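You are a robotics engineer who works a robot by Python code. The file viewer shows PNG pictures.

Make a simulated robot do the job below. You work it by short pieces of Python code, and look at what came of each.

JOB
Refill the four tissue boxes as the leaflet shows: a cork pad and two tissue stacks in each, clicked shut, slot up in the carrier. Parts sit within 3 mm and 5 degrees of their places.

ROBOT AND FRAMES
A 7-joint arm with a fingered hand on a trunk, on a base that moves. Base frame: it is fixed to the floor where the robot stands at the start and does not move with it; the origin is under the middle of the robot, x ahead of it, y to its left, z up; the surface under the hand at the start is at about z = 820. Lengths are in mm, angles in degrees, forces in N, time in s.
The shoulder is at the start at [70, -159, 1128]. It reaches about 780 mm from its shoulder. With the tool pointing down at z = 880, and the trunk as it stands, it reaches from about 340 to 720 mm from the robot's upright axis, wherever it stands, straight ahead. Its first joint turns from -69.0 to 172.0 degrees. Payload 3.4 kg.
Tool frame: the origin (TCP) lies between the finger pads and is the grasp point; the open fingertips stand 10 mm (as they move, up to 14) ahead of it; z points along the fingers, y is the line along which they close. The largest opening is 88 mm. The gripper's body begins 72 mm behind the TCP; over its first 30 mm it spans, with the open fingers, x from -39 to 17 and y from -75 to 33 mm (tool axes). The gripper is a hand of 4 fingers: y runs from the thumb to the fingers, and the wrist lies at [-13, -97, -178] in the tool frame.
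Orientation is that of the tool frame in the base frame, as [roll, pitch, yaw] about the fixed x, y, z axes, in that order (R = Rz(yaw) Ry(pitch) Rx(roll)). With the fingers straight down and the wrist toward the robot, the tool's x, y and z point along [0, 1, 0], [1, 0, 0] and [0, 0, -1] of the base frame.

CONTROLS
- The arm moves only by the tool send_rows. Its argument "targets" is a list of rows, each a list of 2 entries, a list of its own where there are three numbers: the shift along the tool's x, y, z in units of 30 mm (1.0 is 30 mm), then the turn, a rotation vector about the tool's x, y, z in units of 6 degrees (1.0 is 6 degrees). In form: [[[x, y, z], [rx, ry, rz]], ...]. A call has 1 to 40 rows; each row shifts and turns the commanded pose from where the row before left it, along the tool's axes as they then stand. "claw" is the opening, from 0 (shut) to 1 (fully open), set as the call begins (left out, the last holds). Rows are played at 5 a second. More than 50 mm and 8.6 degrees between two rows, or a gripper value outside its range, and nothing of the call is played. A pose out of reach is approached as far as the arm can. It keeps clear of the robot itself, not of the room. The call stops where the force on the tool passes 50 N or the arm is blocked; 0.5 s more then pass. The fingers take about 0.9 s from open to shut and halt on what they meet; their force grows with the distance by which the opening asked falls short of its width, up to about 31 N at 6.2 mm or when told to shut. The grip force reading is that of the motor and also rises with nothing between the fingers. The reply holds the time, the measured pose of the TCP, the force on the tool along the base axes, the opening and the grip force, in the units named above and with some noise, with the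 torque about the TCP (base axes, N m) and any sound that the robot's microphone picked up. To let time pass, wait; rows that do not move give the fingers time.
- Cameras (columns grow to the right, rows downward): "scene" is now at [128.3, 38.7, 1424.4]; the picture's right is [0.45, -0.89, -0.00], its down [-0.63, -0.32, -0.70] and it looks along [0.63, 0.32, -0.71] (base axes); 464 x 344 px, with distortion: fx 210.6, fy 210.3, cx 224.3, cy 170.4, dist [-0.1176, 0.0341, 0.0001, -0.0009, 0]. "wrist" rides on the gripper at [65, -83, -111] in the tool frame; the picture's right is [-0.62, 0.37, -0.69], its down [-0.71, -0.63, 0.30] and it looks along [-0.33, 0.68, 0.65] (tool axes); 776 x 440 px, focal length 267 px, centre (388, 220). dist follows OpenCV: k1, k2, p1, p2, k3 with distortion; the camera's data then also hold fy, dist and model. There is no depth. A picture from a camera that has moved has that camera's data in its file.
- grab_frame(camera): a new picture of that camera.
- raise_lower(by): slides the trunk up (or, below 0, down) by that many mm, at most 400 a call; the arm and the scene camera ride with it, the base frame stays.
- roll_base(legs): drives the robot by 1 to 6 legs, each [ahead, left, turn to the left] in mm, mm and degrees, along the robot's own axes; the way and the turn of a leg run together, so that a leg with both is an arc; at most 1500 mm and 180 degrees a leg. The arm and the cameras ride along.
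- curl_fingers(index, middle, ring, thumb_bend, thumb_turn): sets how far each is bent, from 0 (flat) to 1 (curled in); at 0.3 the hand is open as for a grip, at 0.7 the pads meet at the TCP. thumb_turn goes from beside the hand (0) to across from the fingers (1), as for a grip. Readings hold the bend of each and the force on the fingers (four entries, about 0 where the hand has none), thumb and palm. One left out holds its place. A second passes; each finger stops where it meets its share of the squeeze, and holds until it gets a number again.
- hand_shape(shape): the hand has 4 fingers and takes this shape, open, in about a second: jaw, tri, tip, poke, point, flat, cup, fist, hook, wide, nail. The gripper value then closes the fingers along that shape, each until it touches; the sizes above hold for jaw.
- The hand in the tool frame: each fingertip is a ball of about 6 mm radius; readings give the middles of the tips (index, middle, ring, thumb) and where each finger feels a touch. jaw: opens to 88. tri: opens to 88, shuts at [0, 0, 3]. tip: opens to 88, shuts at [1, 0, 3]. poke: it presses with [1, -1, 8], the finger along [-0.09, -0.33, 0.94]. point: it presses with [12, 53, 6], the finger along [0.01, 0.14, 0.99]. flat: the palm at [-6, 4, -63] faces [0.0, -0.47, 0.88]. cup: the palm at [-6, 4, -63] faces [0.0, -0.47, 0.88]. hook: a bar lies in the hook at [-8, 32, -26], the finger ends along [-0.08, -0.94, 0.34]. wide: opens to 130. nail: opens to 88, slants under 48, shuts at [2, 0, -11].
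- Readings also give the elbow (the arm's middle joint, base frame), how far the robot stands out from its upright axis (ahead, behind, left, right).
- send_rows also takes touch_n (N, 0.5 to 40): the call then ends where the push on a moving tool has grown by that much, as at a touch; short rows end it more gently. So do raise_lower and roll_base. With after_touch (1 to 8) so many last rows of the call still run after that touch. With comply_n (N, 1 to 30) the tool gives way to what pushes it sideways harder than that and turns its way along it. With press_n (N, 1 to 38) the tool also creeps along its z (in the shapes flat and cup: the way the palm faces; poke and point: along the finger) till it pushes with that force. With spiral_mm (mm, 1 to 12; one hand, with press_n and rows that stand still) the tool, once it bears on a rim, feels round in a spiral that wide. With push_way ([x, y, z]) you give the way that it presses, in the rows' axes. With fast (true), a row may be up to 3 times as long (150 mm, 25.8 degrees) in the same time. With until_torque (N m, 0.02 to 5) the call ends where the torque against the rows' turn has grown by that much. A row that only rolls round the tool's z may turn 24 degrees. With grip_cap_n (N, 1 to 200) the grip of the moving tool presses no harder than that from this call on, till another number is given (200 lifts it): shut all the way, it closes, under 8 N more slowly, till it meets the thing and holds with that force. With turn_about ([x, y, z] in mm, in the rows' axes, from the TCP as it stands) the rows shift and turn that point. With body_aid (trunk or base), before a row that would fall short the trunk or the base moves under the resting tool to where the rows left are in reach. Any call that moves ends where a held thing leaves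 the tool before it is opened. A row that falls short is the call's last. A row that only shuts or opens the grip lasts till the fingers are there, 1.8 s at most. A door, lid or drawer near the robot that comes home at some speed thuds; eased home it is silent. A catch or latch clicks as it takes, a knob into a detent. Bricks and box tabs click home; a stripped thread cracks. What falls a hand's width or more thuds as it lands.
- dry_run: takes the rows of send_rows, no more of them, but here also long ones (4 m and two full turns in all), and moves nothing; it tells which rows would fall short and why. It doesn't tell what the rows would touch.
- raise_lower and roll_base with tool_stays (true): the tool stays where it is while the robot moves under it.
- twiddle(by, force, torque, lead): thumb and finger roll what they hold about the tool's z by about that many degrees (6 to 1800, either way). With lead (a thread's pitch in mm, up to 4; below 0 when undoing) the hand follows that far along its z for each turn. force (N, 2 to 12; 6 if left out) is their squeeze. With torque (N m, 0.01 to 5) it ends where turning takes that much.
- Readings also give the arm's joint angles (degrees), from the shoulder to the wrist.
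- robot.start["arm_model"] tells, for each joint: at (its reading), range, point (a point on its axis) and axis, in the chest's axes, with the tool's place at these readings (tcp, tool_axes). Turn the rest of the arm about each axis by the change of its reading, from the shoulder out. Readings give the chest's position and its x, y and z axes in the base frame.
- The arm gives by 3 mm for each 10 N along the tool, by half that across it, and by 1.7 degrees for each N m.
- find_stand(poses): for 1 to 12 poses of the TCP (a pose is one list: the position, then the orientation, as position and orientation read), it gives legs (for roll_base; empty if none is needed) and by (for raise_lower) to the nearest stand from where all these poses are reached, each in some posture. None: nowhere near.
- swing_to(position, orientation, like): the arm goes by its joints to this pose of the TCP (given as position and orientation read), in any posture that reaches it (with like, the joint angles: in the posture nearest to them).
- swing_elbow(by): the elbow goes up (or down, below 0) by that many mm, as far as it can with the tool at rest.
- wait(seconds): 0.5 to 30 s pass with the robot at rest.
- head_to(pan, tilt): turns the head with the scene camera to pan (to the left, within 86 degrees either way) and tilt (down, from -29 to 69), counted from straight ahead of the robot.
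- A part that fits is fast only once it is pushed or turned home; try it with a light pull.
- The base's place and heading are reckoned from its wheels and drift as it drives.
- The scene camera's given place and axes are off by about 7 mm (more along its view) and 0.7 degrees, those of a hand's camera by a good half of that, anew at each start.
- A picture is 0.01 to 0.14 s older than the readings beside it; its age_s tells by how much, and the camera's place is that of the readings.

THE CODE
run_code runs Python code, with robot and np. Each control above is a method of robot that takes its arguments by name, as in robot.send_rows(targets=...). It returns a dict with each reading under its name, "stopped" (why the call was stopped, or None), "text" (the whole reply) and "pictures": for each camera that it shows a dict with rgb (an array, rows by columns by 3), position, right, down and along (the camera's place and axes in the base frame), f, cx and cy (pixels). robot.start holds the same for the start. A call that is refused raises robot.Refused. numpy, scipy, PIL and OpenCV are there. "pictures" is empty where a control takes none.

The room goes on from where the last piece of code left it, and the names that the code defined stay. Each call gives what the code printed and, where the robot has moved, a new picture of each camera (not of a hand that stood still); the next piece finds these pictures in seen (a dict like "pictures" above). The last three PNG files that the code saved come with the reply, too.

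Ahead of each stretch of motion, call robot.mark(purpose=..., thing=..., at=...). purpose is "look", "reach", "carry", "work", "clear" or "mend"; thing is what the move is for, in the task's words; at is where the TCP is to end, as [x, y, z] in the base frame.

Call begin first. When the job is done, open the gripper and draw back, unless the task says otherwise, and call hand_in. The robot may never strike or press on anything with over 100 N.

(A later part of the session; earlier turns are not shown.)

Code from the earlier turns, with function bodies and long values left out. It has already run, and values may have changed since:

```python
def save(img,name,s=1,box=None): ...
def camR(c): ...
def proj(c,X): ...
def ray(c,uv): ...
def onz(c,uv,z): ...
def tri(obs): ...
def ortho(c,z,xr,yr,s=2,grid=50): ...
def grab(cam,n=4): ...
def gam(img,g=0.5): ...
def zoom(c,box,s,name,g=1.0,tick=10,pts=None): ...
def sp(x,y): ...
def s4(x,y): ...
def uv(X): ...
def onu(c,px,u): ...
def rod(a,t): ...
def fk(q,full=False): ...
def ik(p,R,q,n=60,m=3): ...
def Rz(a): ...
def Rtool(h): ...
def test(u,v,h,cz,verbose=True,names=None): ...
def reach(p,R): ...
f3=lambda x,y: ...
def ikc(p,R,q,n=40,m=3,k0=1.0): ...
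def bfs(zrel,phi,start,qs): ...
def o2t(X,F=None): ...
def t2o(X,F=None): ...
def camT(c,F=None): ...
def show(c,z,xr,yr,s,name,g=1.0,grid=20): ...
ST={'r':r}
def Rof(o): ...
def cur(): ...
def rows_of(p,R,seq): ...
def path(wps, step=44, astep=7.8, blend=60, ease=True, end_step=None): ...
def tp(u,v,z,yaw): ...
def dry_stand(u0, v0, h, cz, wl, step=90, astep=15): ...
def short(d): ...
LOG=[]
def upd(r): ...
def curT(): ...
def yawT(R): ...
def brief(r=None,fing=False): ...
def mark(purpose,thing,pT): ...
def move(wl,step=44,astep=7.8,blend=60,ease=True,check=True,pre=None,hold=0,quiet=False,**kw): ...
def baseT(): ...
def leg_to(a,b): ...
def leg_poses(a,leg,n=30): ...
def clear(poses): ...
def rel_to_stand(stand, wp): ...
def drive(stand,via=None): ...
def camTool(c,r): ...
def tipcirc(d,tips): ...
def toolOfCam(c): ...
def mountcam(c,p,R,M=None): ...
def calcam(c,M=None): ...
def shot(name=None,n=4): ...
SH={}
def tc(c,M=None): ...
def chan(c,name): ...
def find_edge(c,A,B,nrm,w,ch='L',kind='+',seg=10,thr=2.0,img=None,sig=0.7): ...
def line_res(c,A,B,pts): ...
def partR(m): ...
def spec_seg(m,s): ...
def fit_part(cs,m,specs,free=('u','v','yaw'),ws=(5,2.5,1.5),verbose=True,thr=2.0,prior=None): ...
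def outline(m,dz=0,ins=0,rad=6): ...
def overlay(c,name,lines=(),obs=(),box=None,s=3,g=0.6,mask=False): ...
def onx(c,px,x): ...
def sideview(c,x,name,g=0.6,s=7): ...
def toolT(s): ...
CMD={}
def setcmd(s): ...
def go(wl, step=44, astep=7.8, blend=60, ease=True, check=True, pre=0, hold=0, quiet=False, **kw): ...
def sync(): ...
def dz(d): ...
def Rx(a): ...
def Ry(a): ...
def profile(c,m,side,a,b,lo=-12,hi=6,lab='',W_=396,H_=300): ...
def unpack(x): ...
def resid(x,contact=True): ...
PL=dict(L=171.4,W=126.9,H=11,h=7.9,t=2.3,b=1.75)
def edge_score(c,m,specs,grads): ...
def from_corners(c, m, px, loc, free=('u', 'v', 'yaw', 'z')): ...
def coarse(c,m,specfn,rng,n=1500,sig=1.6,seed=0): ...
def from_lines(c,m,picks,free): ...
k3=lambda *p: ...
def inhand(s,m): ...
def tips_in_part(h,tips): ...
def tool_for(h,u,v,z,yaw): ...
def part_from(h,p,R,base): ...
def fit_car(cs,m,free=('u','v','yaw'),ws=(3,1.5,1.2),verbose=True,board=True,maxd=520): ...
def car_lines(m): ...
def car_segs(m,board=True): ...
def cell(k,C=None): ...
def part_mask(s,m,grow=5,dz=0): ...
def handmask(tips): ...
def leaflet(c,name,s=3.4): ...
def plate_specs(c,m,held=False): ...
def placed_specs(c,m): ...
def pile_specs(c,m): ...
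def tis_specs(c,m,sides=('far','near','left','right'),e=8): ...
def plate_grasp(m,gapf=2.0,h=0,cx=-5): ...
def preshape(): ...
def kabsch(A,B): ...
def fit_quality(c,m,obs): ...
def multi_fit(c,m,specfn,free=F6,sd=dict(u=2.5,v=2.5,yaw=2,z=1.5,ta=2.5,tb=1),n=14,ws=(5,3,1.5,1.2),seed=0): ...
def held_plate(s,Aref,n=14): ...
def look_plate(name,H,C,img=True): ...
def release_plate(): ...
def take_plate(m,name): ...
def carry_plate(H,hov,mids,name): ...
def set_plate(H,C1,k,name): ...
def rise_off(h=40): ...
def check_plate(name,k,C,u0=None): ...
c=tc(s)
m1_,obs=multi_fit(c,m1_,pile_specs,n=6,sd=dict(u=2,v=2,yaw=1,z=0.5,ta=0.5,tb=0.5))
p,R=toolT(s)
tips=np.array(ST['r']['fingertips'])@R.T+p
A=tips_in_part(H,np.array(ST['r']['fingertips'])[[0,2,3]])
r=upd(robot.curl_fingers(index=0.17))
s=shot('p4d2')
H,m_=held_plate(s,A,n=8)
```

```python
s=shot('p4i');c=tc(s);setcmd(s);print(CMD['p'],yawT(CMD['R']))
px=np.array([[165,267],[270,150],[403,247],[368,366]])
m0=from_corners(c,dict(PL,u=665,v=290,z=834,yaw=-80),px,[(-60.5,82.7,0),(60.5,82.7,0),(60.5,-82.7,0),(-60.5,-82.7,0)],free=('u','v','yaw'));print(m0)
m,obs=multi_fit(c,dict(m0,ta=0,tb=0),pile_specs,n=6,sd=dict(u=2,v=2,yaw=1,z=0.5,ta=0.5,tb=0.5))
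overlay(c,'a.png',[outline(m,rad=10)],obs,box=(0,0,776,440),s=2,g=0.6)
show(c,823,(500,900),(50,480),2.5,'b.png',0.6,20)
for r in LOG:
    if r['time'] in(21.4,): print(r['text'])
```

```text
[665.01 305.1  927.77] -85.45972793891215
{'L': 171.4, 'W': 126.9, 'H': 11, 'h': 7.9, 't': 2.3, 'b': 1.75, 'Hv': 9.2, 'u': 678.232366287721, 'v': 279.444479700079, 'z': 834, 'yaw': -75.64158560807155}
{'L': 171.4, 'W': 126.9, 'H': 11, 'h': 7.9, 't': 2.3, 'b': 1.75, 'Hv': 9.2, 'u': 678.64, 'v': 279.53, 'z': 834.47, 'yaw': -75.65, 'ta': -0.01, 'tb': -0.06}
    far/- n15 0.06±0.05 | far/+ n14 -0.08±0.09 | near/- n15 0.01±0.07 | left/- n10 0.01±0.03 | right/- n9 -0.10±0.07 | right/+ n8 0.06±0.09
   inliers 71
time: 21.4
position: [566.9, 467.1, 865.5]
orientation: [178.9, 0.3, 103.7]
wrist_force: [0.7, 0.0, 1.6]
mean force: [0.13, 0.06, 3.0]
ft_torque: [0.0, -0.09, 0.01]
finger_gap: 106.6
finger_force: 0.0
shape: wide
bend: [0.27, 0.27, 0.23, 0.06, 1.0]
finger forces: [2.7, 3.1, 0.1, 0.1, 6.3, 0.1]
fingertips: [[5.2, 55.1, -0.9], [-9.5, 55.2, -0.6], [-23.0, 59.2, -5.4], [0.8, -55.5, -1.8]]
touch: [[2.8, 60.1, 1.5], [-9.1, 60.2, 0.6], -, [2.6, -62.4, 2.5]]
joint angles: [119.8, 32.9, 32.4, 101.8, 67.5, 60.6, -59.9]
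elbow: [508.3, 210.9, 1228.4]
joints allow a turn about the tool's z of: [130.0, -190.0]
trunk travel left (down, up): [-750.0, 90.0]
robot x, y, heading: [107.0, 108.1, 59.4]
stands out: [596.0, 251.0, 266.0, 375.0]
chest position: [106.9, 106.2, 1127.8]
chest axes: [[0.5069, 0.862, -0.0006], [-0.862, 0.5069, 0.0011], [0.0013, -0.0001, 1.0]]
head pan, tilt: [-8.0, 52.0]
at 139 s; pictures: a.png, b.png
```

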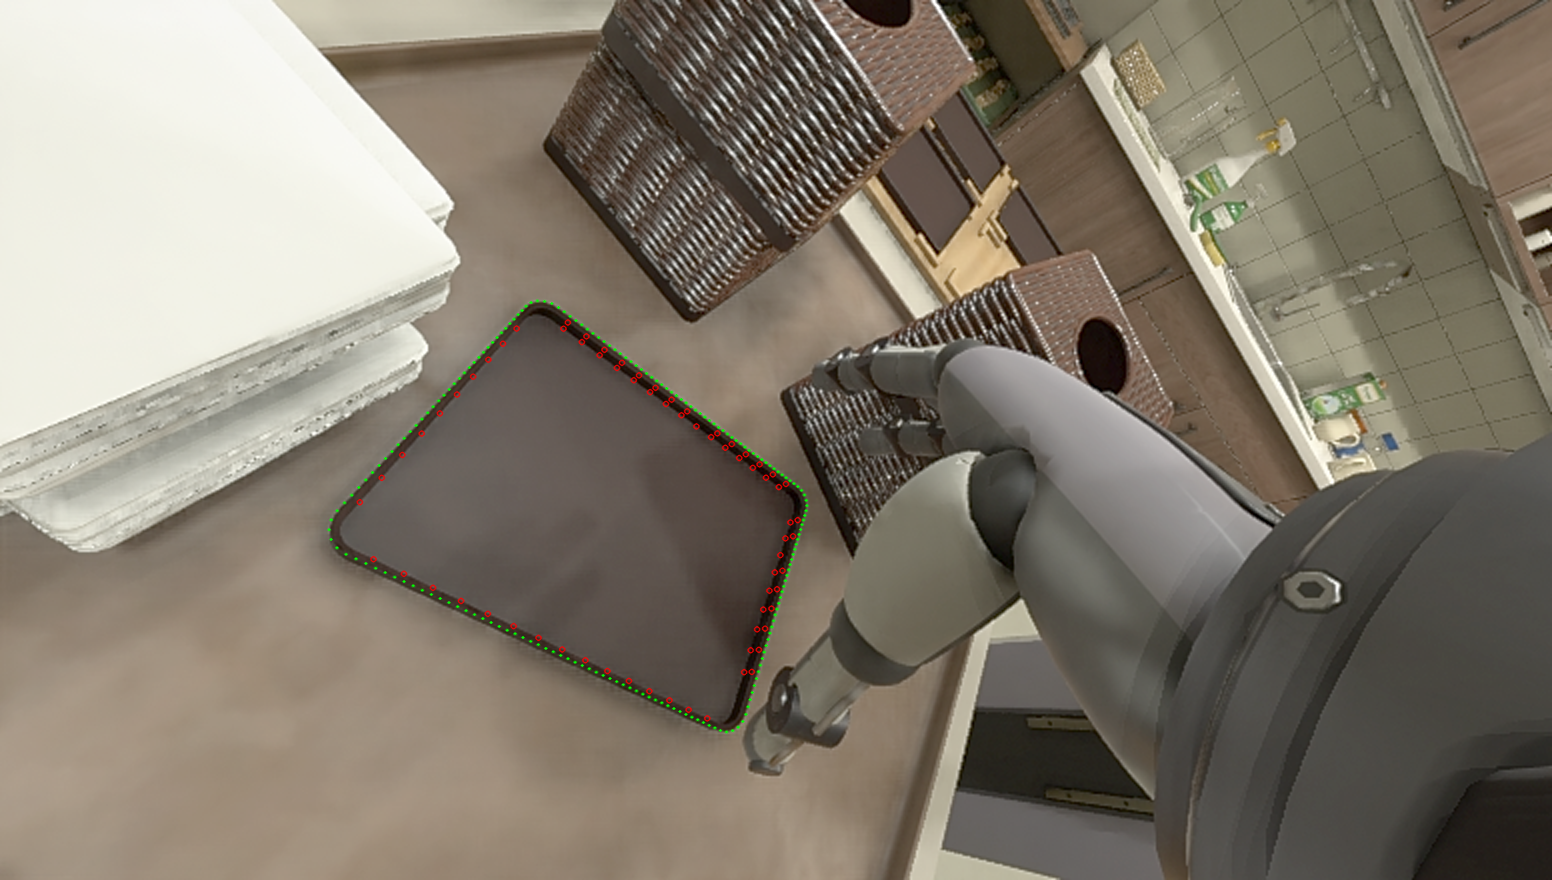

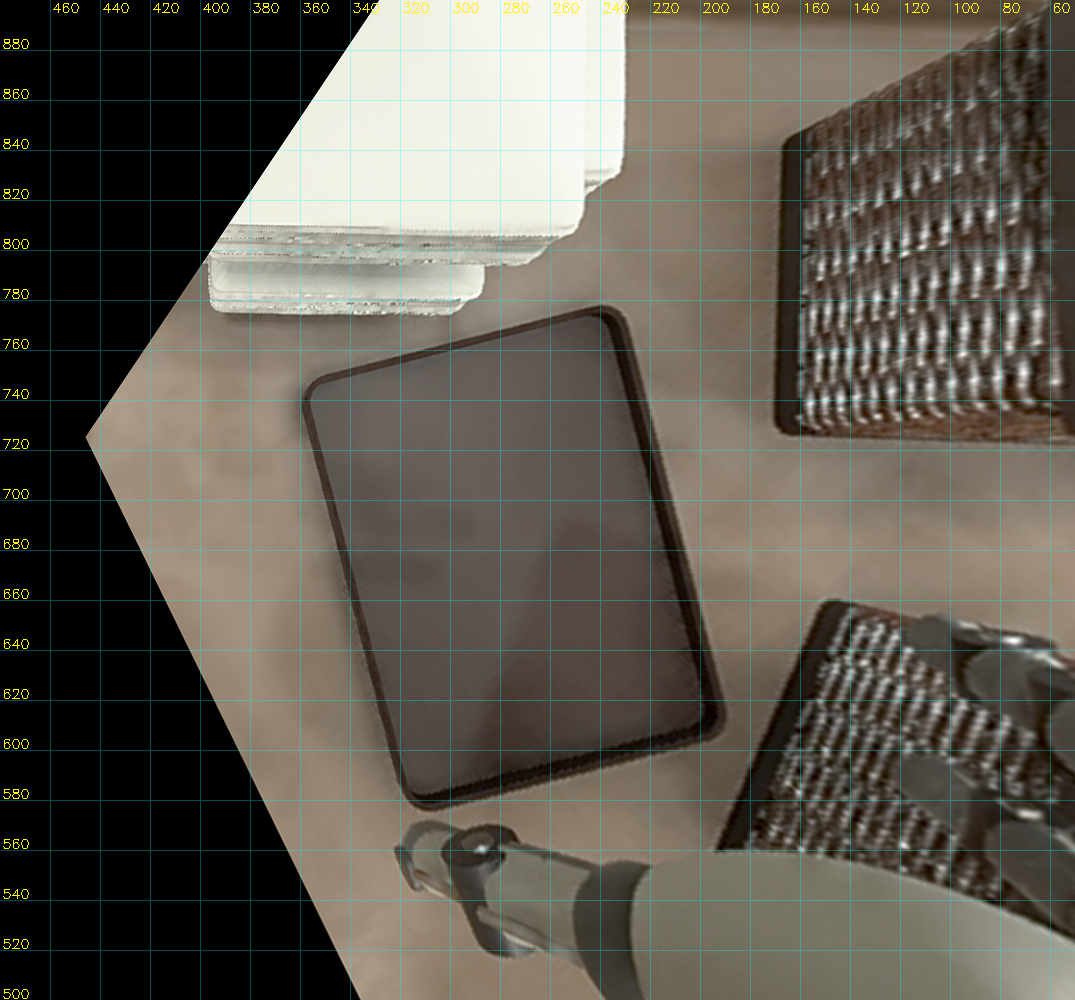

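```python
def rim_grasp(m,h,tilt=4,cx=-2,dy=0):
    # TCP over the middle of the far rim wall, h = TCP height over the rim top
    R0=Rtool(m['yaw']);R=R0@Rx(tilt)
    p=np.array([m['u'],m['v'],m['z']+h])+R0@np.array([-cx,m['W']/2-m['t']/2+dy,0])
    return (p,R)
w=rim_grasp(m,24);print(w[0],w[1]@[0,1,0])
mark('mend','box base plate',rim_grasp(m,2)[0])
r=go([(np.r_[0.5*(CMD['p'][:2]+w[0][:2]),905],w[1]),w],step=20,blend=40,hold=1,claw=0.09)
s=shot('p4j');c=tc(s);setcmd(s);print(CMD['p'])
mm,obs=multi_fit(c,m,pile_specs,n=4,sd=dict(u=1,v=1,yaw=1,z=0.5,ta=0.5,tb=0.5))
print(tips_in_part(inhand(s,mm),r['fingertips']))
p,R=toolT(s);tips=np.array(ST['r']['fingertips'])@R.T+p
overlay(c,'a.png',[outline(mm,rad=10),tips],obs,box=(0,0,776,440),s=2,g=0.6)
```

```text
[696.02 219.67 858.47] [ 0.25 -0.97 -0.07]
t 141.1 TCP [694.45 217.04 858.1 ] yaw -75.7 tilt [-0.77  3.83] F [0.2, 0.3, -0.5] T [-0.01, -0.01, -0.04] gap 12.0 grip 0.0 stop None
  bend [0.7, 0.68, 0.65, 0.65, 1.0] ff [0.0, 0.1, 0.0, 0.0, 0.0, 0.0] tips [[4.8, 6.8, 1.8], [-9.4, 8.8, 2.9], [-23.3, 12.5, -0.2], [1.1, -6.0, -0.1]]
   ["joints allow a turn about the tool's z of: [240.0, -280.0]"]
[695.68 218.4  857.89]
{'L': 171.4, 'W': 126.9, 'H': 11, 'h': 7.9, 't': 2.3, 'b': 1.75, 'Hv': 9.2, 'u': 678.19, 'v': 279.07, 'z': 834.75, 'yaw': -75.37, 'ta': 0.28, 'tb': 0.01}
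    far/- n9 0.07±0.04 | far/+ n9 -0.05±0.05 | left/- n8 0.01±0.02 | right/- n4 -0.03±0.03 | right/+ n4 0.03±0.08
   inliers 34
[[ 69.79   6.47  20.86]
 [ 71.64  -7.74  19.65]
 [ 75.48 -21.65  22.5 ]
 [ 57.14   2.84  23.65]]
at 141 s; pictures: scene, wrist, a.png
```

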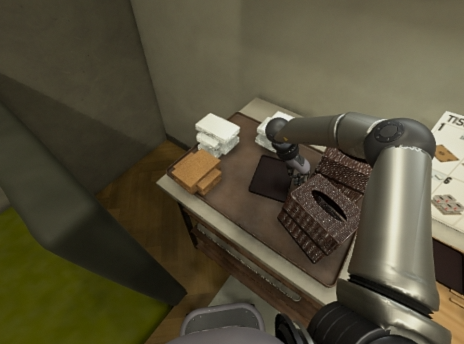

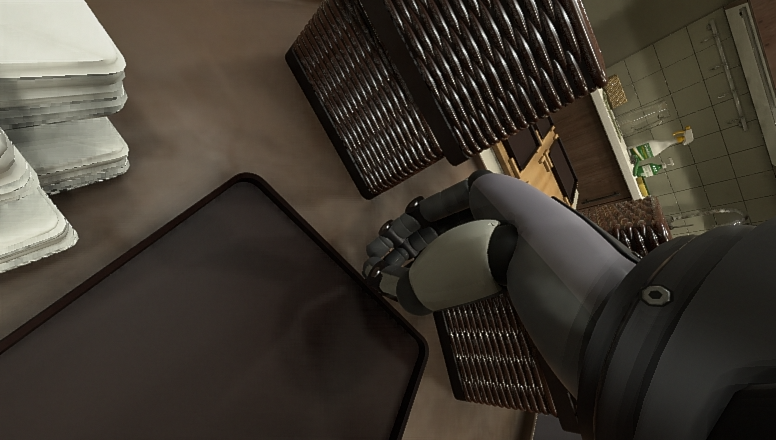

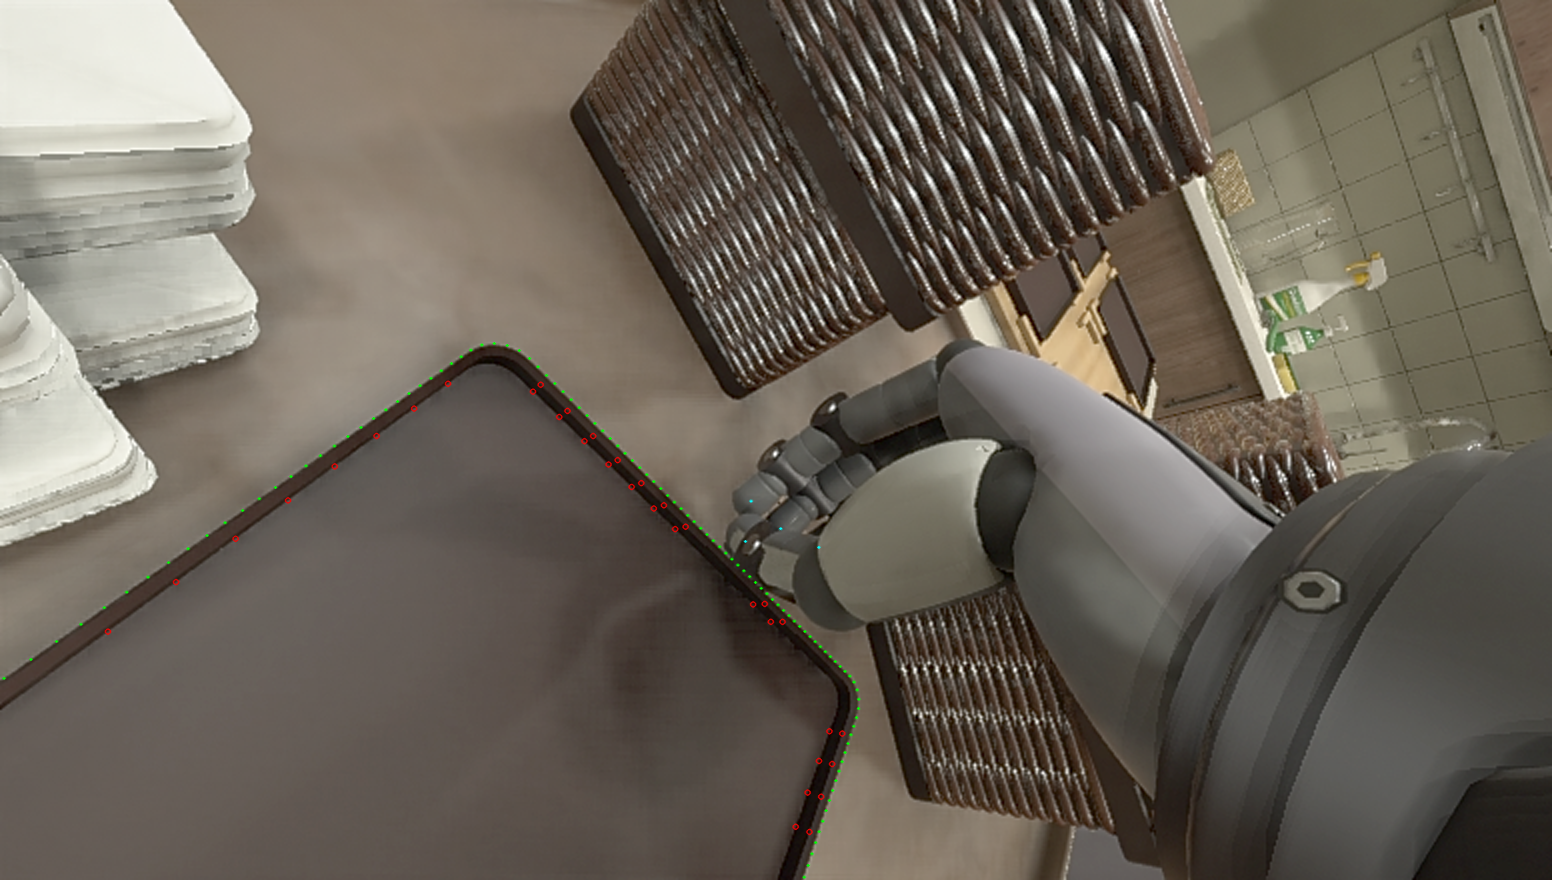

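```python
m=dict(mm,ta=0,tb=0)
w=rim_grasp(m,11,tilt=0)
r=go([w],step=5,hold=1,claw=0.17)
s=shot('p4k');c=tc(s);setcmd(s);print(CMD['p'],w[0])
mm,obs=multi_fit(c,m,pile_specs,n=4,sd=dict(u=1,v=1,yaw=1,z=0.5,ta=0.5,tb=0.5))
print(tips_in_part(inhand(s,mm),r['fingertips']))
p,R=toolT(s);tips=np.array(ST['r']['fingertips'])@R.T+p
overlay(c,'a.png',[outline(mm,rad=10),tips],obs,box=(280,180,500,380),s=5,g=0.5)
```

```text
t 142.4 TCP [695.39 219.69 846.  ] yaw -75.8 tilt [-0.22  0.05] F [0.2, -0.2, 0.5] T [0.02, 0.03, 0.0] gap 21.5 grip 0.2 stop None
  bend [0.6, 0.6, 0.6, 0.61, 1.0] ff [0.1, 0.0, 0.0, 0.1, 0.0, 0.0] tips [[5.5, 17.4, 3.2], [-9.7, 17.4, 2.3], [-23.7, 17.9, 0.4], [0.1, -17.0, 3.5]]
   ["joints allow a turn about the tool's z of: [240.0, -280.0]"]
[695.41 220.25 846.73] [695.87 219.29 845.75]
{'L': 171.4, 'W': 126.9, 'H': 11, 'h': 7.9, 't': 2.3, 'b': 1.75, 'Hv': 9.2, 'u': 674.23, 'v': 285.56, 'z': 842.56, 'yaw': -75.51, 'ta': 6.12, 'tb': 0.15}
    far/- n3 -0.46±0.81 | far/+ n4 0.06±0.85 | left/- n7 0.00±0.02 | right/- n3 0.19±0.01 | right/+ n3 -0.18±0.04
   inliers 17
[[ 85.95   9.62   0.11]
 [ 85.87  -5.39   2.64]
 [ 86.29 -19.11   6.04]
 [ 51.52   4.41   0.39]]
at 142 s; pictures: scene, wrist, a.png
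```

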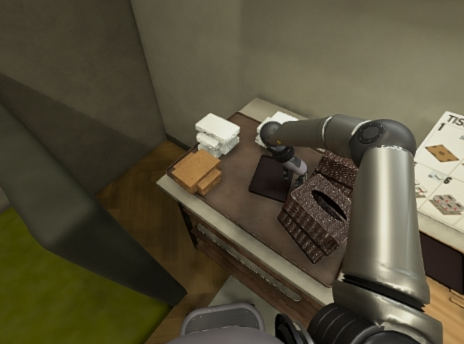

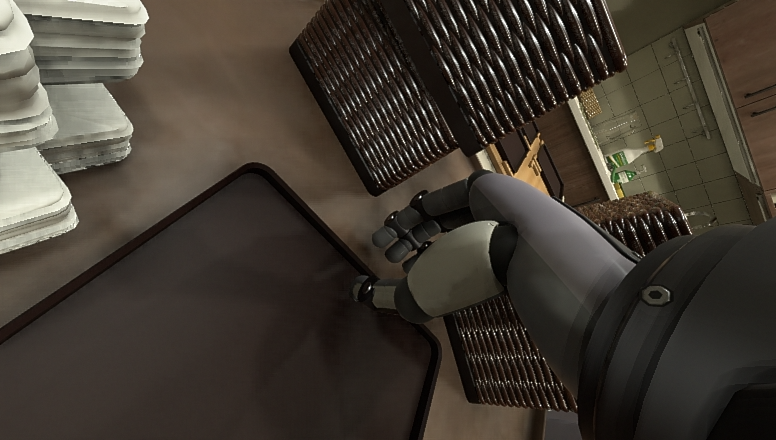

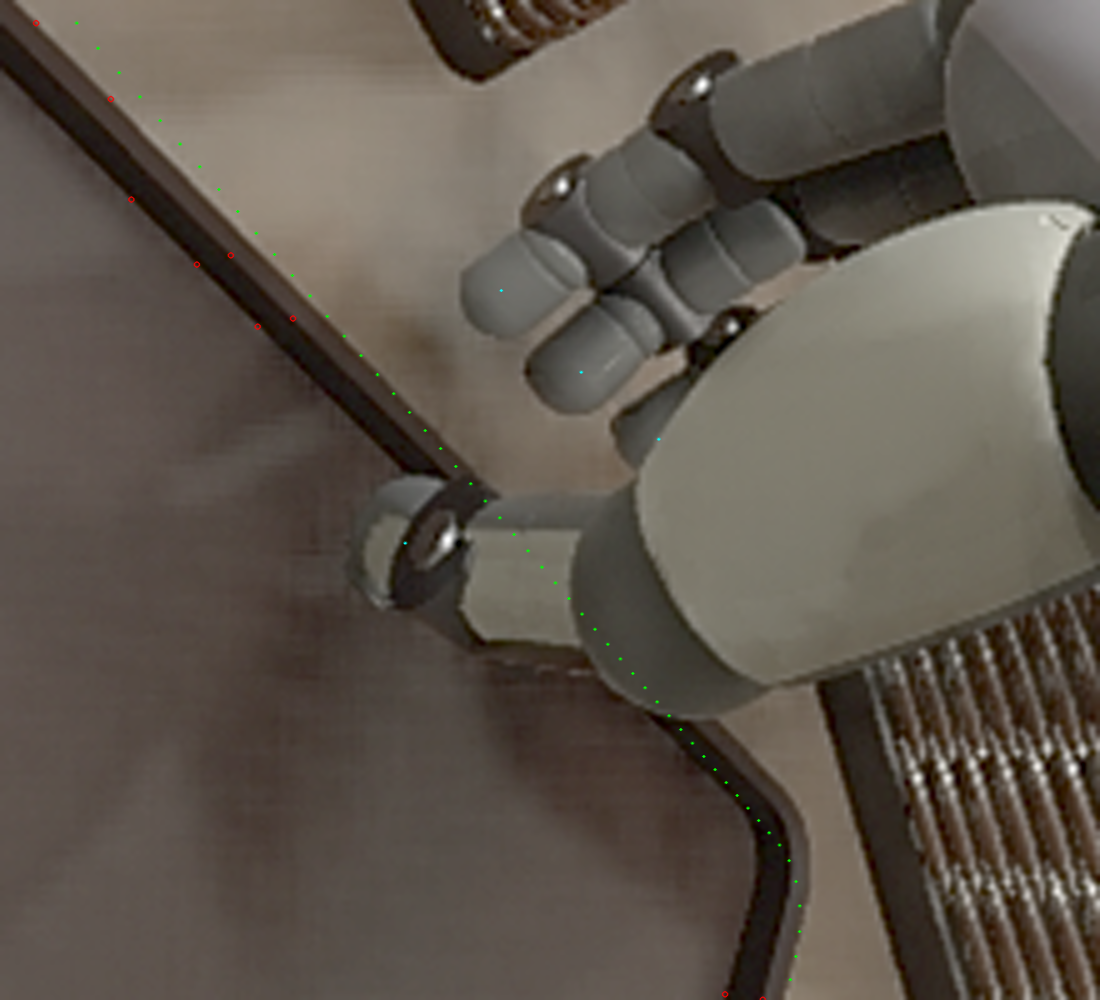

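```python
s=shot('p4k');c=tc(s);setcmd(s);print(CMD['p'])
mm,obs=multi_fit(c,m,pile_specs,free=('u','v','yaw','z'),n=8,sd=dict(u=1,v=1,yaw=1,z=0.5),ws=(2.5,1.5,1.2))
print(tips_in_part(inhand(s,mm),r['fingertips']))
p,R=toolT(s);tips=np.array(ST['r']['fingertips'])@R.T+p
overlay(c,'a.png',[outline(mm,rad=10),tips],obs,box=(0,100,520,440),s=2.5,g=0.5,mask=True)
```

```text
[695.41 220.25 846.73]
{'L': 171.4, 'W': 126.9, 'H': 11, 'h': 7.9, 't': 2.3, 'b': 1.75, 'Hv': 9.2, 'u': 678.49, 'v': 279.11, 'z': 834.89, 'yaw': -75.56, 'ta': 0, 'tb': 0}
    far/- n6 -0.04±0.09 | far/+ n6 0.02±0.08 | left/- n8 0.01±0.05 | right/- n4 -0.07±0.02 | right/+ n4 0.07±0.02
   inliers 28
[[ 78.63   7.12   8.58]
 [ 78.56  -8.08   9.5 ]
 [ 79.01 -22.08  11.42]
 [ 44.21   1.88   8.39]]
at 142 s; pictures: a.png
```

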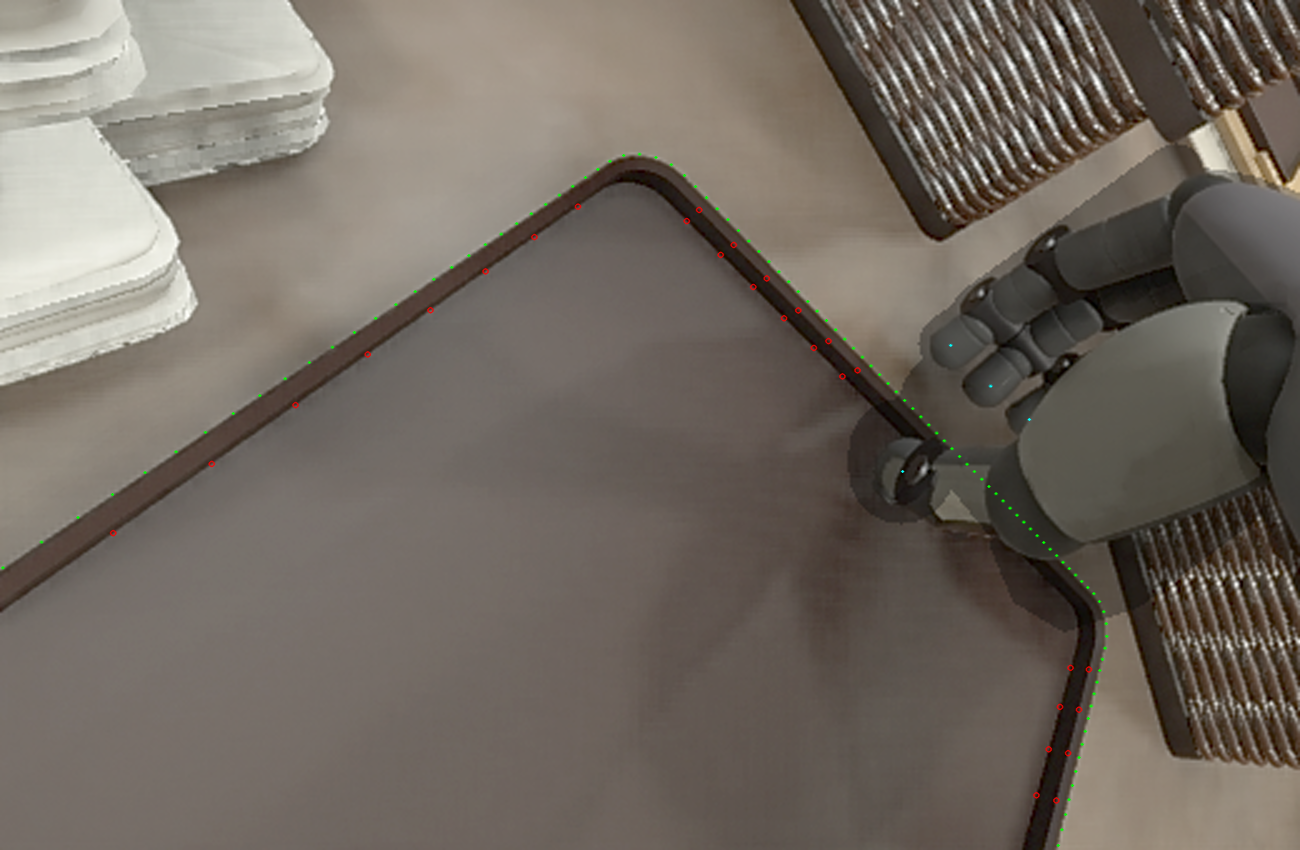

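```python
m=dict(mm)
w=rim_grasp(m,0.6,tilt=4)
mark('reach','box base plate',w[0])
r=go([w],step=5,hold=1)
s=shot('p4l');c=tc(s)
mm,obs=fit_part(c,m,pile_specs(c,m),free=('u','v','yaw','z'),ws=(2.5,1.5,1.2))
print(tips_in_part(inhand(s,mm),r['fingertips']))
A=tips_in_part(inhand(s,mm),r['fingertips'])
if A[3,2]<0.2 and abs(r['wrist_force'][2])<6:
    r=go([],hold=1,claw=0.0)
    s=shot('p4m');c=tc(s)
    mm,obs=multi_fit(c,mm,pile_specs,n=8,sd=dict(u=1,v=1,yaw=1,z=0.5,ta=0.5,tb=1),ws=(2.5,1.5,1.2))
    print(tips_in_part(inhand(s,mm),r['fingertips']))
p,R=toolT(s);tips=np.array(ST['r']['fingertips'])@R.T+p
overlay(c,'a.png',[outline(mm,rad=10),tips],obs,box=(0,100,520,440),s=2.5,g=0.5)
```

```text
t 143.7 TCP [696.42 218.15 835.7 ] yaw -75.2 tilt [-1.16  3.62] F [0.7, 0.3, 1.2] T [-0.01, 0.02, 0.0] gap 21.9 grip 0.1 stop None
  bend [0.6, 0.6, 0.6, 0.61, 1.0] ff [0.0, 0.0, 0.1, 0.0, 1.7, 0.0] tips [[5.5, 17.4, 3.2], [-9.7, 17.4, 2.3], [-23.7, 17.9, 0.4], [-0.2, -17.5, 3.0]]
   ['touch: [-, -, -, [3.2, -21.2, 9.6]]', "joints allow a turn about the tool's z of: [240.0, -280.0]"]
{'L': 171.4, 'W': 126.9, 'H': 11, 'h': 7.9, 't': 2.3, 'b': 1.75, 'Hv': 9.2, 'u': 679.39, 'v': 278.4, 'z': 835.3, 'yaw': -75.47, 'ta': 0, 'tb': 0}
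    far/- n6 0.02±0.05 | far/+ n6 0.00±0.02 | left/- n8 0.00±0.03 | right/- n4 -0.04±0.04 | right/+ n4 0.06±0.02
[[ 79.11   7.51  -3.15]
 [ 79.23  -7.69  -2.2 ]
 [ 79.9  -21.68  -0.28]
 [ 44.32   1.68  -0.66]]
t 145.2 TCP [695.32 217.94 838.2 ] yaw -75.2 tilt [-1.04  3.55] F [1.1, -0.2, 5.8] T [0.0, 0.0, 0.01] gap 2.0 grip 31.2 stop None
  bend [0.69, 0.69, 0.7, 0.75, 1.0] ff [14.1, 9.1, 3.1, 0.1, 41.8, 0.0] tips [[5.7, 6.9, 3.2], [-7.0, 7.6, 2.9], [-23.6, 6.3, 0.1], [0.1, 3.1, -1.1]]
   ['mean force: [0.0, -0.15, 3.59]', 'touch: [[4.1, 3.4, 3.1], [-5.9, 4.1, 3.2], [-22.8, 3.5, 2.3], [-2.2, 1.9, 3.4]]', "joints allow a turn about the tool's z of: [240.0, -280.0]"]
{'L': 171.4, 'W': 126.9, 'H': 11, 'h': 7.9, 't': 2.3, 'b': 1.75, 'Hv': 9.2, 'u': 679.95, 'v': 276.76, 'z': 834.7, 'yaw': -76.02, 'ta': 0.31, 'tb': 0.14}
    far/- n6 0.00±0.05 | far/+ n5 -0.01±0.05 | left/- n8 -0.00±0.06 | right/- n4 -0.06±0.03 | right/+ n4 0.06±0.02
   inliers 27
[[ 65.74   7.55  -0.36]
 [ 66.66  -5.13  -0.04]
 [ 65.81 -21.73   2.92]
 [ 62.32   1.92   4.2 ]]
at 145 s; pictures: scene, wrist, a.png
```

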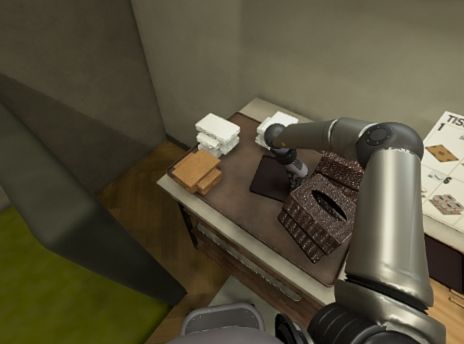

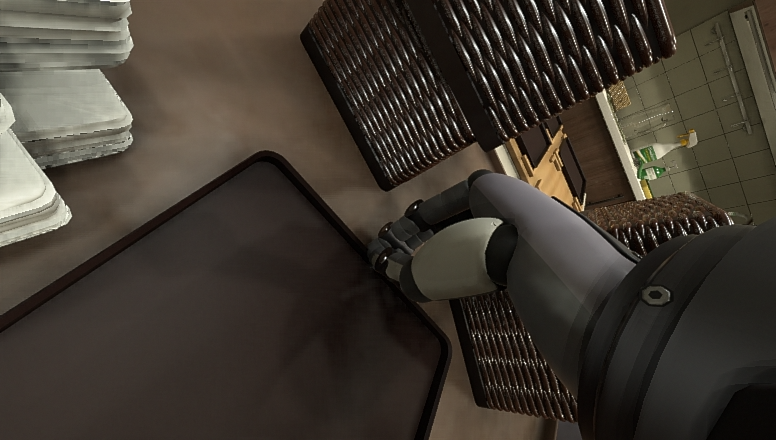

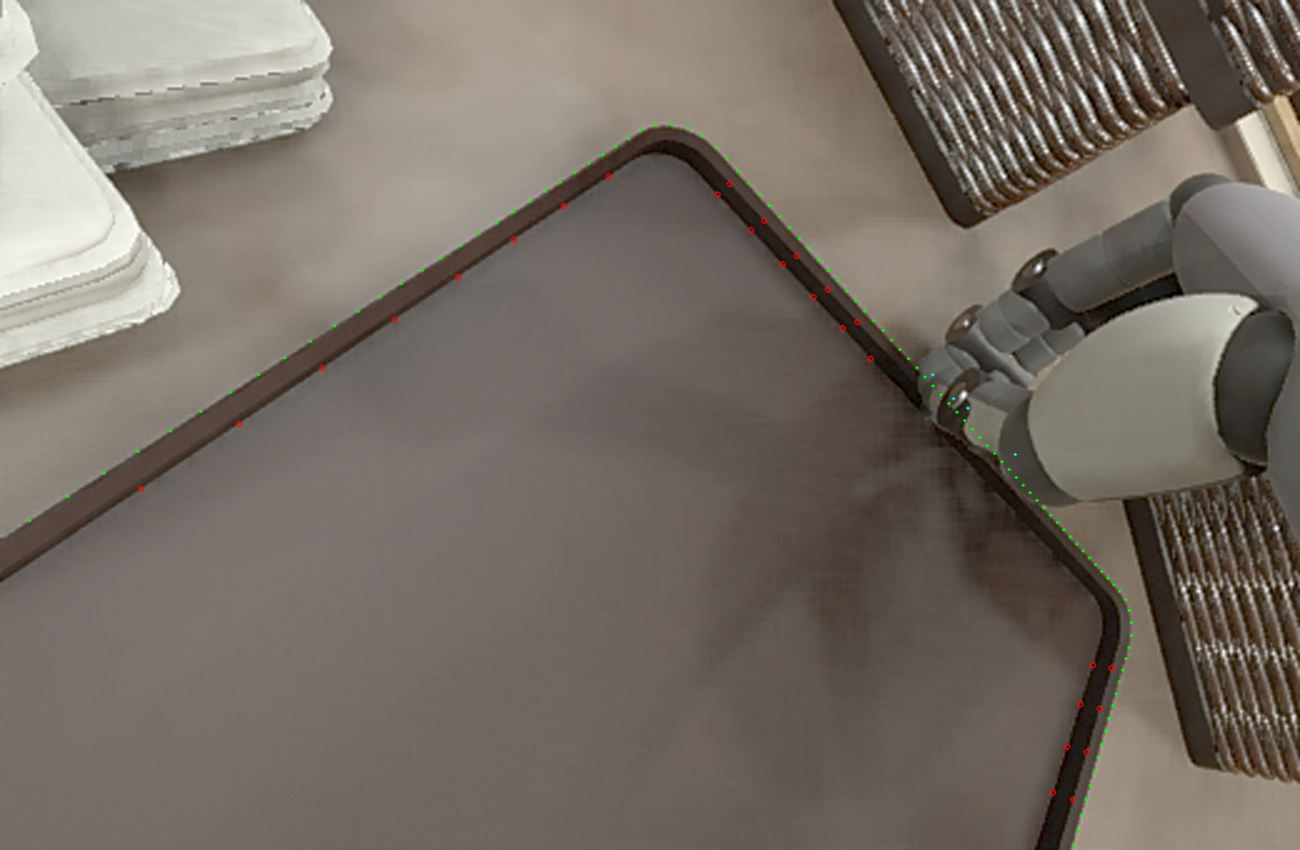

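```python
setcmd(SH['p4m']);m=dict(mm,ta=0,tb=0)
w=plate_grasp(m,gapf=2.5,h=20,cx=3)
mark('mend','box base plate',w[0])
r=go([(CMD['p']+[0,1,16],CMD['R']),w],step=16,blend=8,claw=0.15)
r=preshape();brief(r,True)
s=shot('p4n');c=tc(s);setcmd(s)
m,obs=multi_fit(c,m,pile_specs,n=14,sd=dict(u=4,v=5,yaw=2,z=0.5,ta=0.3,tb=0.3))
print(tips_in_part(inhand(s,m),r['fingertips']))
p,R=toolT(s);tips=np.array(ST['r']['fingertips'])@R.T+p
overlay(c,'a.png',[outline(m,rad=10),tips],obs,s=3,g=0.5)
```

```text
t 147.4 TCP [675.41 283.1  849.5 ] yaw -76.9 tilt [1.67 3.87] F [0.0, 0.5, 0.6] T [-0.04, 0.0, 0.0] gap 19.1 grip 0.0 stop None
  bend [0.62, 0.61, 0.61, 0.62, 1.0] ff [0.0, 0.0, 0.0, 0.0, 0.1, 0.0] tips [[5.0, 14.7, 2.5], [-9.0, 15.4, 3.1], [-23.0, 15.7, -0.2], [0.7, -15.8, 3.0]]
   ["joints allow a turn about the tool's z of: [230.0, -300.0]"]
tips [[5.3, 63.6, -4.4], [-8.9, 77.0, -8.7], [-24.1, 63.4, -5.4], [0.1, -42.0, 3.7]]
t 148.9 TCP [675.6  283.04 849.5 ] yaw -76.9 tilt [1.67 3.87] F [0.7, 1.5, -0.2] T [0.0, 0.02, 0.01] gap 90.3 grip 0.1 stop None
  bend [0.19, 0.09, 0.19, 0.34, 1.0] ff [0.0, 0.0, 0.1, 0.0, 0.1, 0.1] tips [[5.3, 63.6, -4.4], [-8.9, 77.0, -8.7], [-24.1, 63.4, -5.4], [0.1, -42.0, 3.7]]
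   ['mean force: [0.07, 0.22, -0.05]']
{'L': 171.4, 'W': 126.9, 'H': 11, 'h': 7.9, 't': 2.3, 'b': 1.75, 'Hv': 9.2, 'u': 679.29, 'v': 277.16, 'z': 833.76, 'yaw': -75.69, 'ta': 0.18, 'tb': 0.12}
    far/- n12 0.02±0.09 | far/+ n8 -0.04±0.05 | near/- n15 0.01±0.03 | left/- n10 0.00±0.04 | right/- n3 -0.03±0.03 | right/+ n3 0.04±0.01
   inliers 51
[[ 56.14   1.29  15.27]
 [ 69.41 -13.38  18.17]
 [ 55.26 -28.11  15.03]
 [-49.85  -1.17  13.16]]
at 149 s; pictures: scene, wrist, a.png
```

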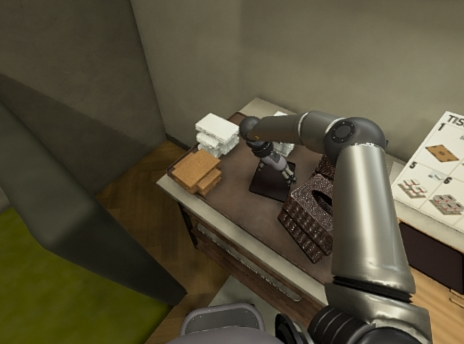

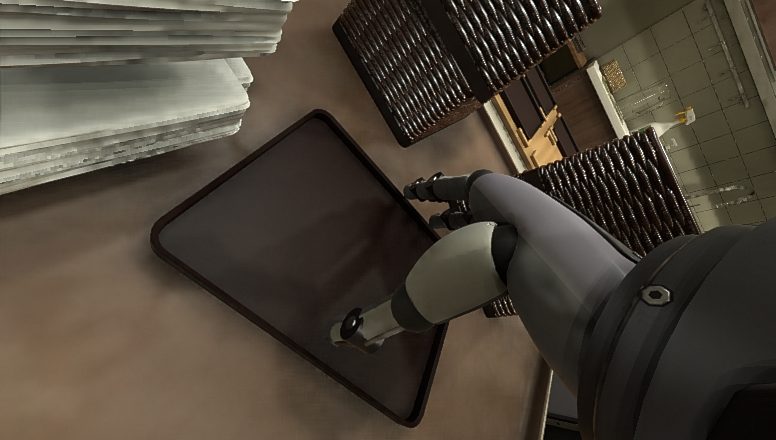

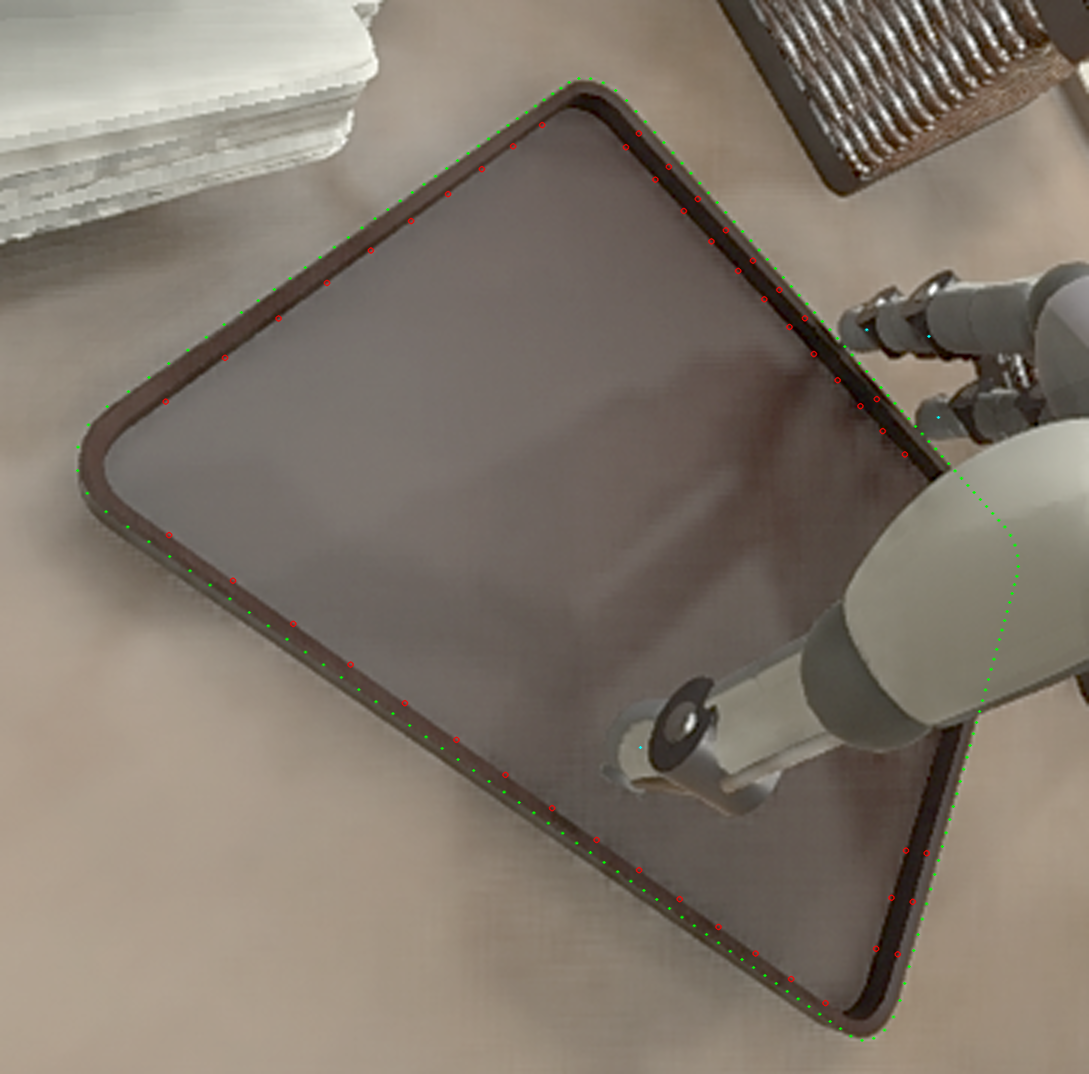

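```python
m=dict(m,ta=0,tb=0)
def pg2(m,h,gapf=2.5,cx=2,dyaw=-0.8):
    p,R=plate_grasp(m,gapf=gapf,h=h,cx=cx);c0=np.array([m['u'],m['v'],m['z']])
    return (c0+Rz(dyaw)@(p-c0),Rz(dyaw)@R)
w=pg2(m,0.5)
tp_=np.array(ST['r']['fingertips'])@w[1].T+w[0];print((tp_-[m['u'],m['v'],m['z']])@partR(m))
mark('reach','box base plate',w[0])
r=go([pg2(m,9),w],step=6,blend=2,hold=1)
s=shot('p4o');c=tc(s)
m1_,obs=multi_fit(c,m,pile_specs,n=4,sd=dict(u=1,v=1,yaw=1,z=0.5,ta=0.5,tb=0.5))
A=tips_in_part(inhand(s,m1_),r['fingertips']);print(A,toolT(s)[0],w[0])
p,R=toolT(s);tips=np.array(ST['r']['fingertips'])@R.T+p
overlay(c,'a.png',[outline(m1_,rad=10),outline(m1_,7.9,2.3,rad=8),tips],box=(260,160,520,400),s=4,g=0.5)
```

```text
[[ 53.98   1.54  -1.04]
 [ 67.19 -13.2    1.81]
 [ 52.98 -27.86  -1.35]
 [-52.02  -0.48  -3.05]]
t 150.3 TCP [674.33 285.16 834.1 ] yaw -76.9 tilt [1.67 3.87] F [-0.6, 0.1, -0.8] T [-0.03, -0.03, -0.02] gap 90.2 grip 0.1 stop None
  bend [0.19, 0.03, 0.19, 0.33, 1.0] ff [0.1, 0.0, 0.0, 0.0, 0.1, 0.0] tips [[6.9, 62.8, -4.1], [-9.0, 85.8, -11.2], [-24.1, 63.4, -5.4], [0.1, -42.0, 3.7]]
   ["joints allow a turn about the tool's z of: [230.0, -300.0]"]
{'L': 171.4, 'W': 126.9, 'H': 11, 'h': 7.9, 't': 2.3, 'b': 1.75, 'Hv': 9.2, 'u': 680.19, 'v': 277.08, 'z': 833.89, 'yaw': -75.6, 'ta': 0.1, 'tb': 0.05}
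    far/- n6 0.02±0.02 | far/+ n6 -0.03±0.03 | near/- n12 -0.00±0.05 | left/- n10 -0.04±0.05 | right/- n3 -0.04±0.03 | right/+ n3 0.05±0.01
   inliers 40
[[ 52.94   2.91  -0.43]
 [ 75.91 -13.8    4.6 ]
 [ 52.84 -28.12  -0.52]
 [-52.27  -1.2   -2.28]] [675.34 286.32 832.81] [675.04 286.28 831.89]
at 150 s; pictures: scene, wrist, a.png
```

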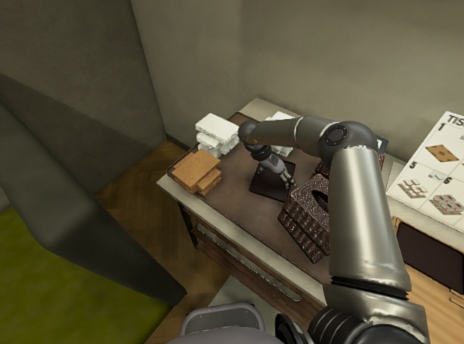

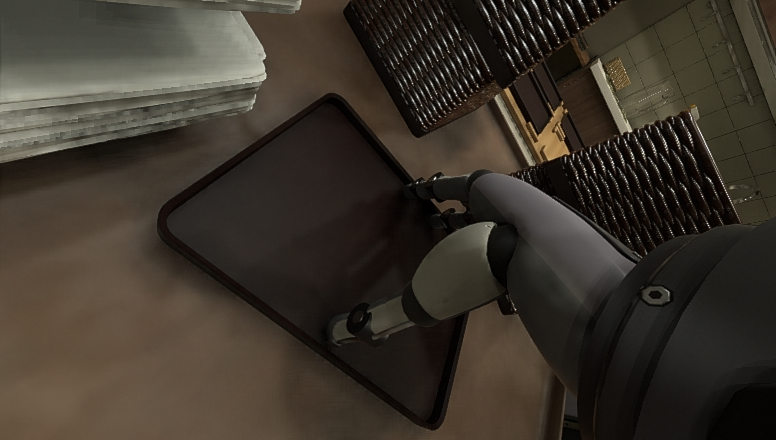

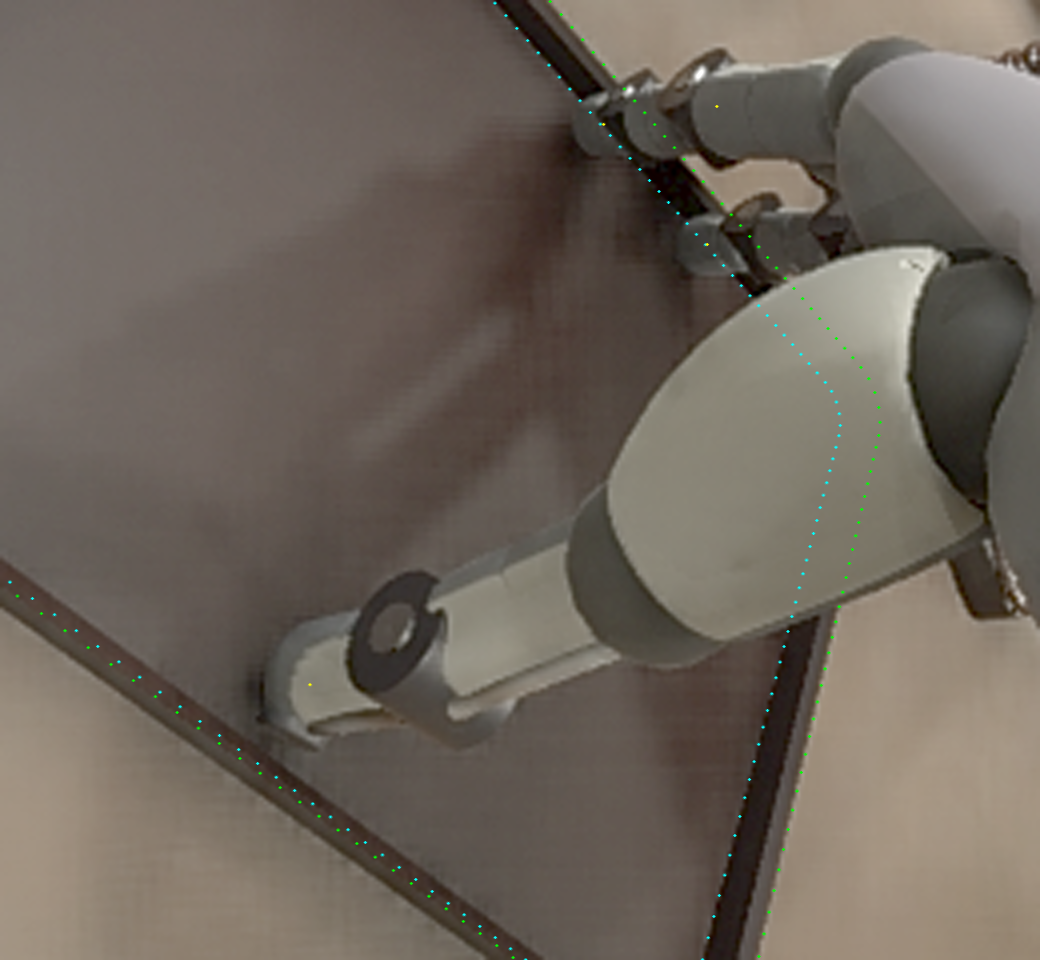

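```python
setcmd(s);th=np.array(r['fingertips'][3]);R1=CMD['R']@Rx(0.9);p1=CMD['p']+CMD['R']@th-R1@th
r=go([(p1,R1)],hold=1)
r=upd(robot.curl_fingers(thumb_bend=0.26));brief(r,True)
s=shot('p4p');c=tc(s)
m1_,obs=multi_fit(c,m1_,pile_specs,n=8,sd=dict(u=2,v=2,yaw=1.5,z=0.5,ta=0.5,tb=0.5))
A=tips_in_part(inhand(s,m1_),r['fingertips'])[[0,2,3]];print(A)
p,R=toolT(s);tips=np.array(ST['r']['fingertips'])@R.T+p
overlay(c,'b.png',[outline(m1_,rad=10),outline(m1_,7.9,2.3,rad=8),tips],box=(260,160,520,400),s=4,g=0.5)
if r['finger forces'][4]>2.5 and A[:,2].max()<0.8:
    setcmd(s)
    mark('carry','box base plate',CMD['p']+[0,0,18])
    r=go([dz(18)],step=6,hold=2)
    s=shot('p4q');setcmd(s)
    H,m_=held_plate(s,A,n=8)
```

```text
t 150.9 TCP [674.21 286.24 832.9 ] yaw -76.9 tilt [1.64 4.47] F [1.0, -0.4, 0.2] T [-0.03, 0.0, 0.01] gap 90.6 grip 0.8 stop None
  bend [0.19, 0.03, 0.19, 0.33, 1.0] ff [0.1, 0.1, 0.5, 0.0, 0.0, 0.0] tips [[6.9, 62.8, -4.1], [-9.0, 85.8, -11.2], [-24.1, 63.4, -5.4], [1.6, -43.0, 1.8]]
   ['touch: [-, -, [-24.0, 63.3, -0.2], -]', "joints allow a turn about the tool's z of: [230.0, -300.0]"]
t 152.0 TCP [674.   286.61 832.8 ] yaw -76.9 tilt [1.64 4.47] F [-1.2, 0.6, 0.5] T [0.07, 0.04, 0.02] gap 95.6 grip 4.3 stop None
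  bend [0.2, 0.03, 0.19, 0.33, 0.99] ff [3.5, 0.1, 1.2, 0.1, 4.1, 0.0] tips [[6.9, 62.8, -4.1], [-9.0, 85.8, -11.2], [-25.1, 63.6, -5.8], [5.5, -47.9, 2.6]]
   ['mean force: [0.08, -0.05, 0.79]', 'touch: [[3.9, 67.6, -2.1], -, [-22.6, 67.5, -5.8], [9.8, -53.9, 6.2]]']
{'L': 171.4, 'W': 126.9, 'H': 11, 'h': 7.9, 't': 2.3, 'b': 1.75, 'Hv': 9.2, 'u': 680.4, 'v': 280.37, 'z': 833.04, 'yaw': -75.33, 'ta': -0.01, 'tb': 0.05}
    far/- n6 -0.00±0.02 | far/+ n6 -0.00±0.02 | near/- n13 -0.00±0.07 | left/- n10 -0.03±0.07 | right/- n3 -0.04±0.02 | right/+ n3 0.04±0.00
   inliers 41
[[ 55.27   1.94  -2.38]
 [ 55.26 -30.11  -2.28]
 [-55.62   3.7   -0.94]]
t 154.5 TCP [675.51 285.67 849.9 ] yaw -76.9 tilt [1.64 4.47] F [-0.3, 0.8, 0.2] T [0.02, 0.01, -0.01] gap 108.7 grip 0.1 stop stopped in row 7: the held thing left the tool; the commanded pose is now the measured one
  bend [0.18, 0.03, 0.19, 0.2, 0.8] ff [0.1, 0.1, 0.0, 0.1, 0.1, 0.0] tips [[6.0, 63.0, -4.3], [-9.0, 85.8, -11.2], [-23.8, 62.7, -4.9], [28.9, -59.3, -7.0]]
   ['mean force: [0.16, -0.14, -0.24]', "joints allow a turn about the tool's z of: [230.0, -300.0]", 'stopped in row 7: the held thing left the tool; the commanded pose is now the measured one']
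{'L': 171.4, 'W': 126.9, 'H': 11, 'h': 7.9, 't': 2.3, 'b': 1.75, 'Hv': 9.2, 'u': 701.23, 'v': 287.45, 'z': 848.38, 'yaw': -81.87, 'ta': -0.99, 'tb': 7.49}
    far/- n10 0.23±0.40 | far/+ n8 -0.17±0.30 | near/- n11 0.02±0.12 | left/- n6 -0.17±1.06 | left/+ n6 0.17±0.74 | right/+ n2 -0.64±0.75
   inliers 31
[23.76  6.11  3.13]  [ 57.79 -13.05   9.79  60.2  -42.75   8.77 -66.06  -1.28   6.52]
at 154 s; pictures: scene, wrist, b.png, a.png
```

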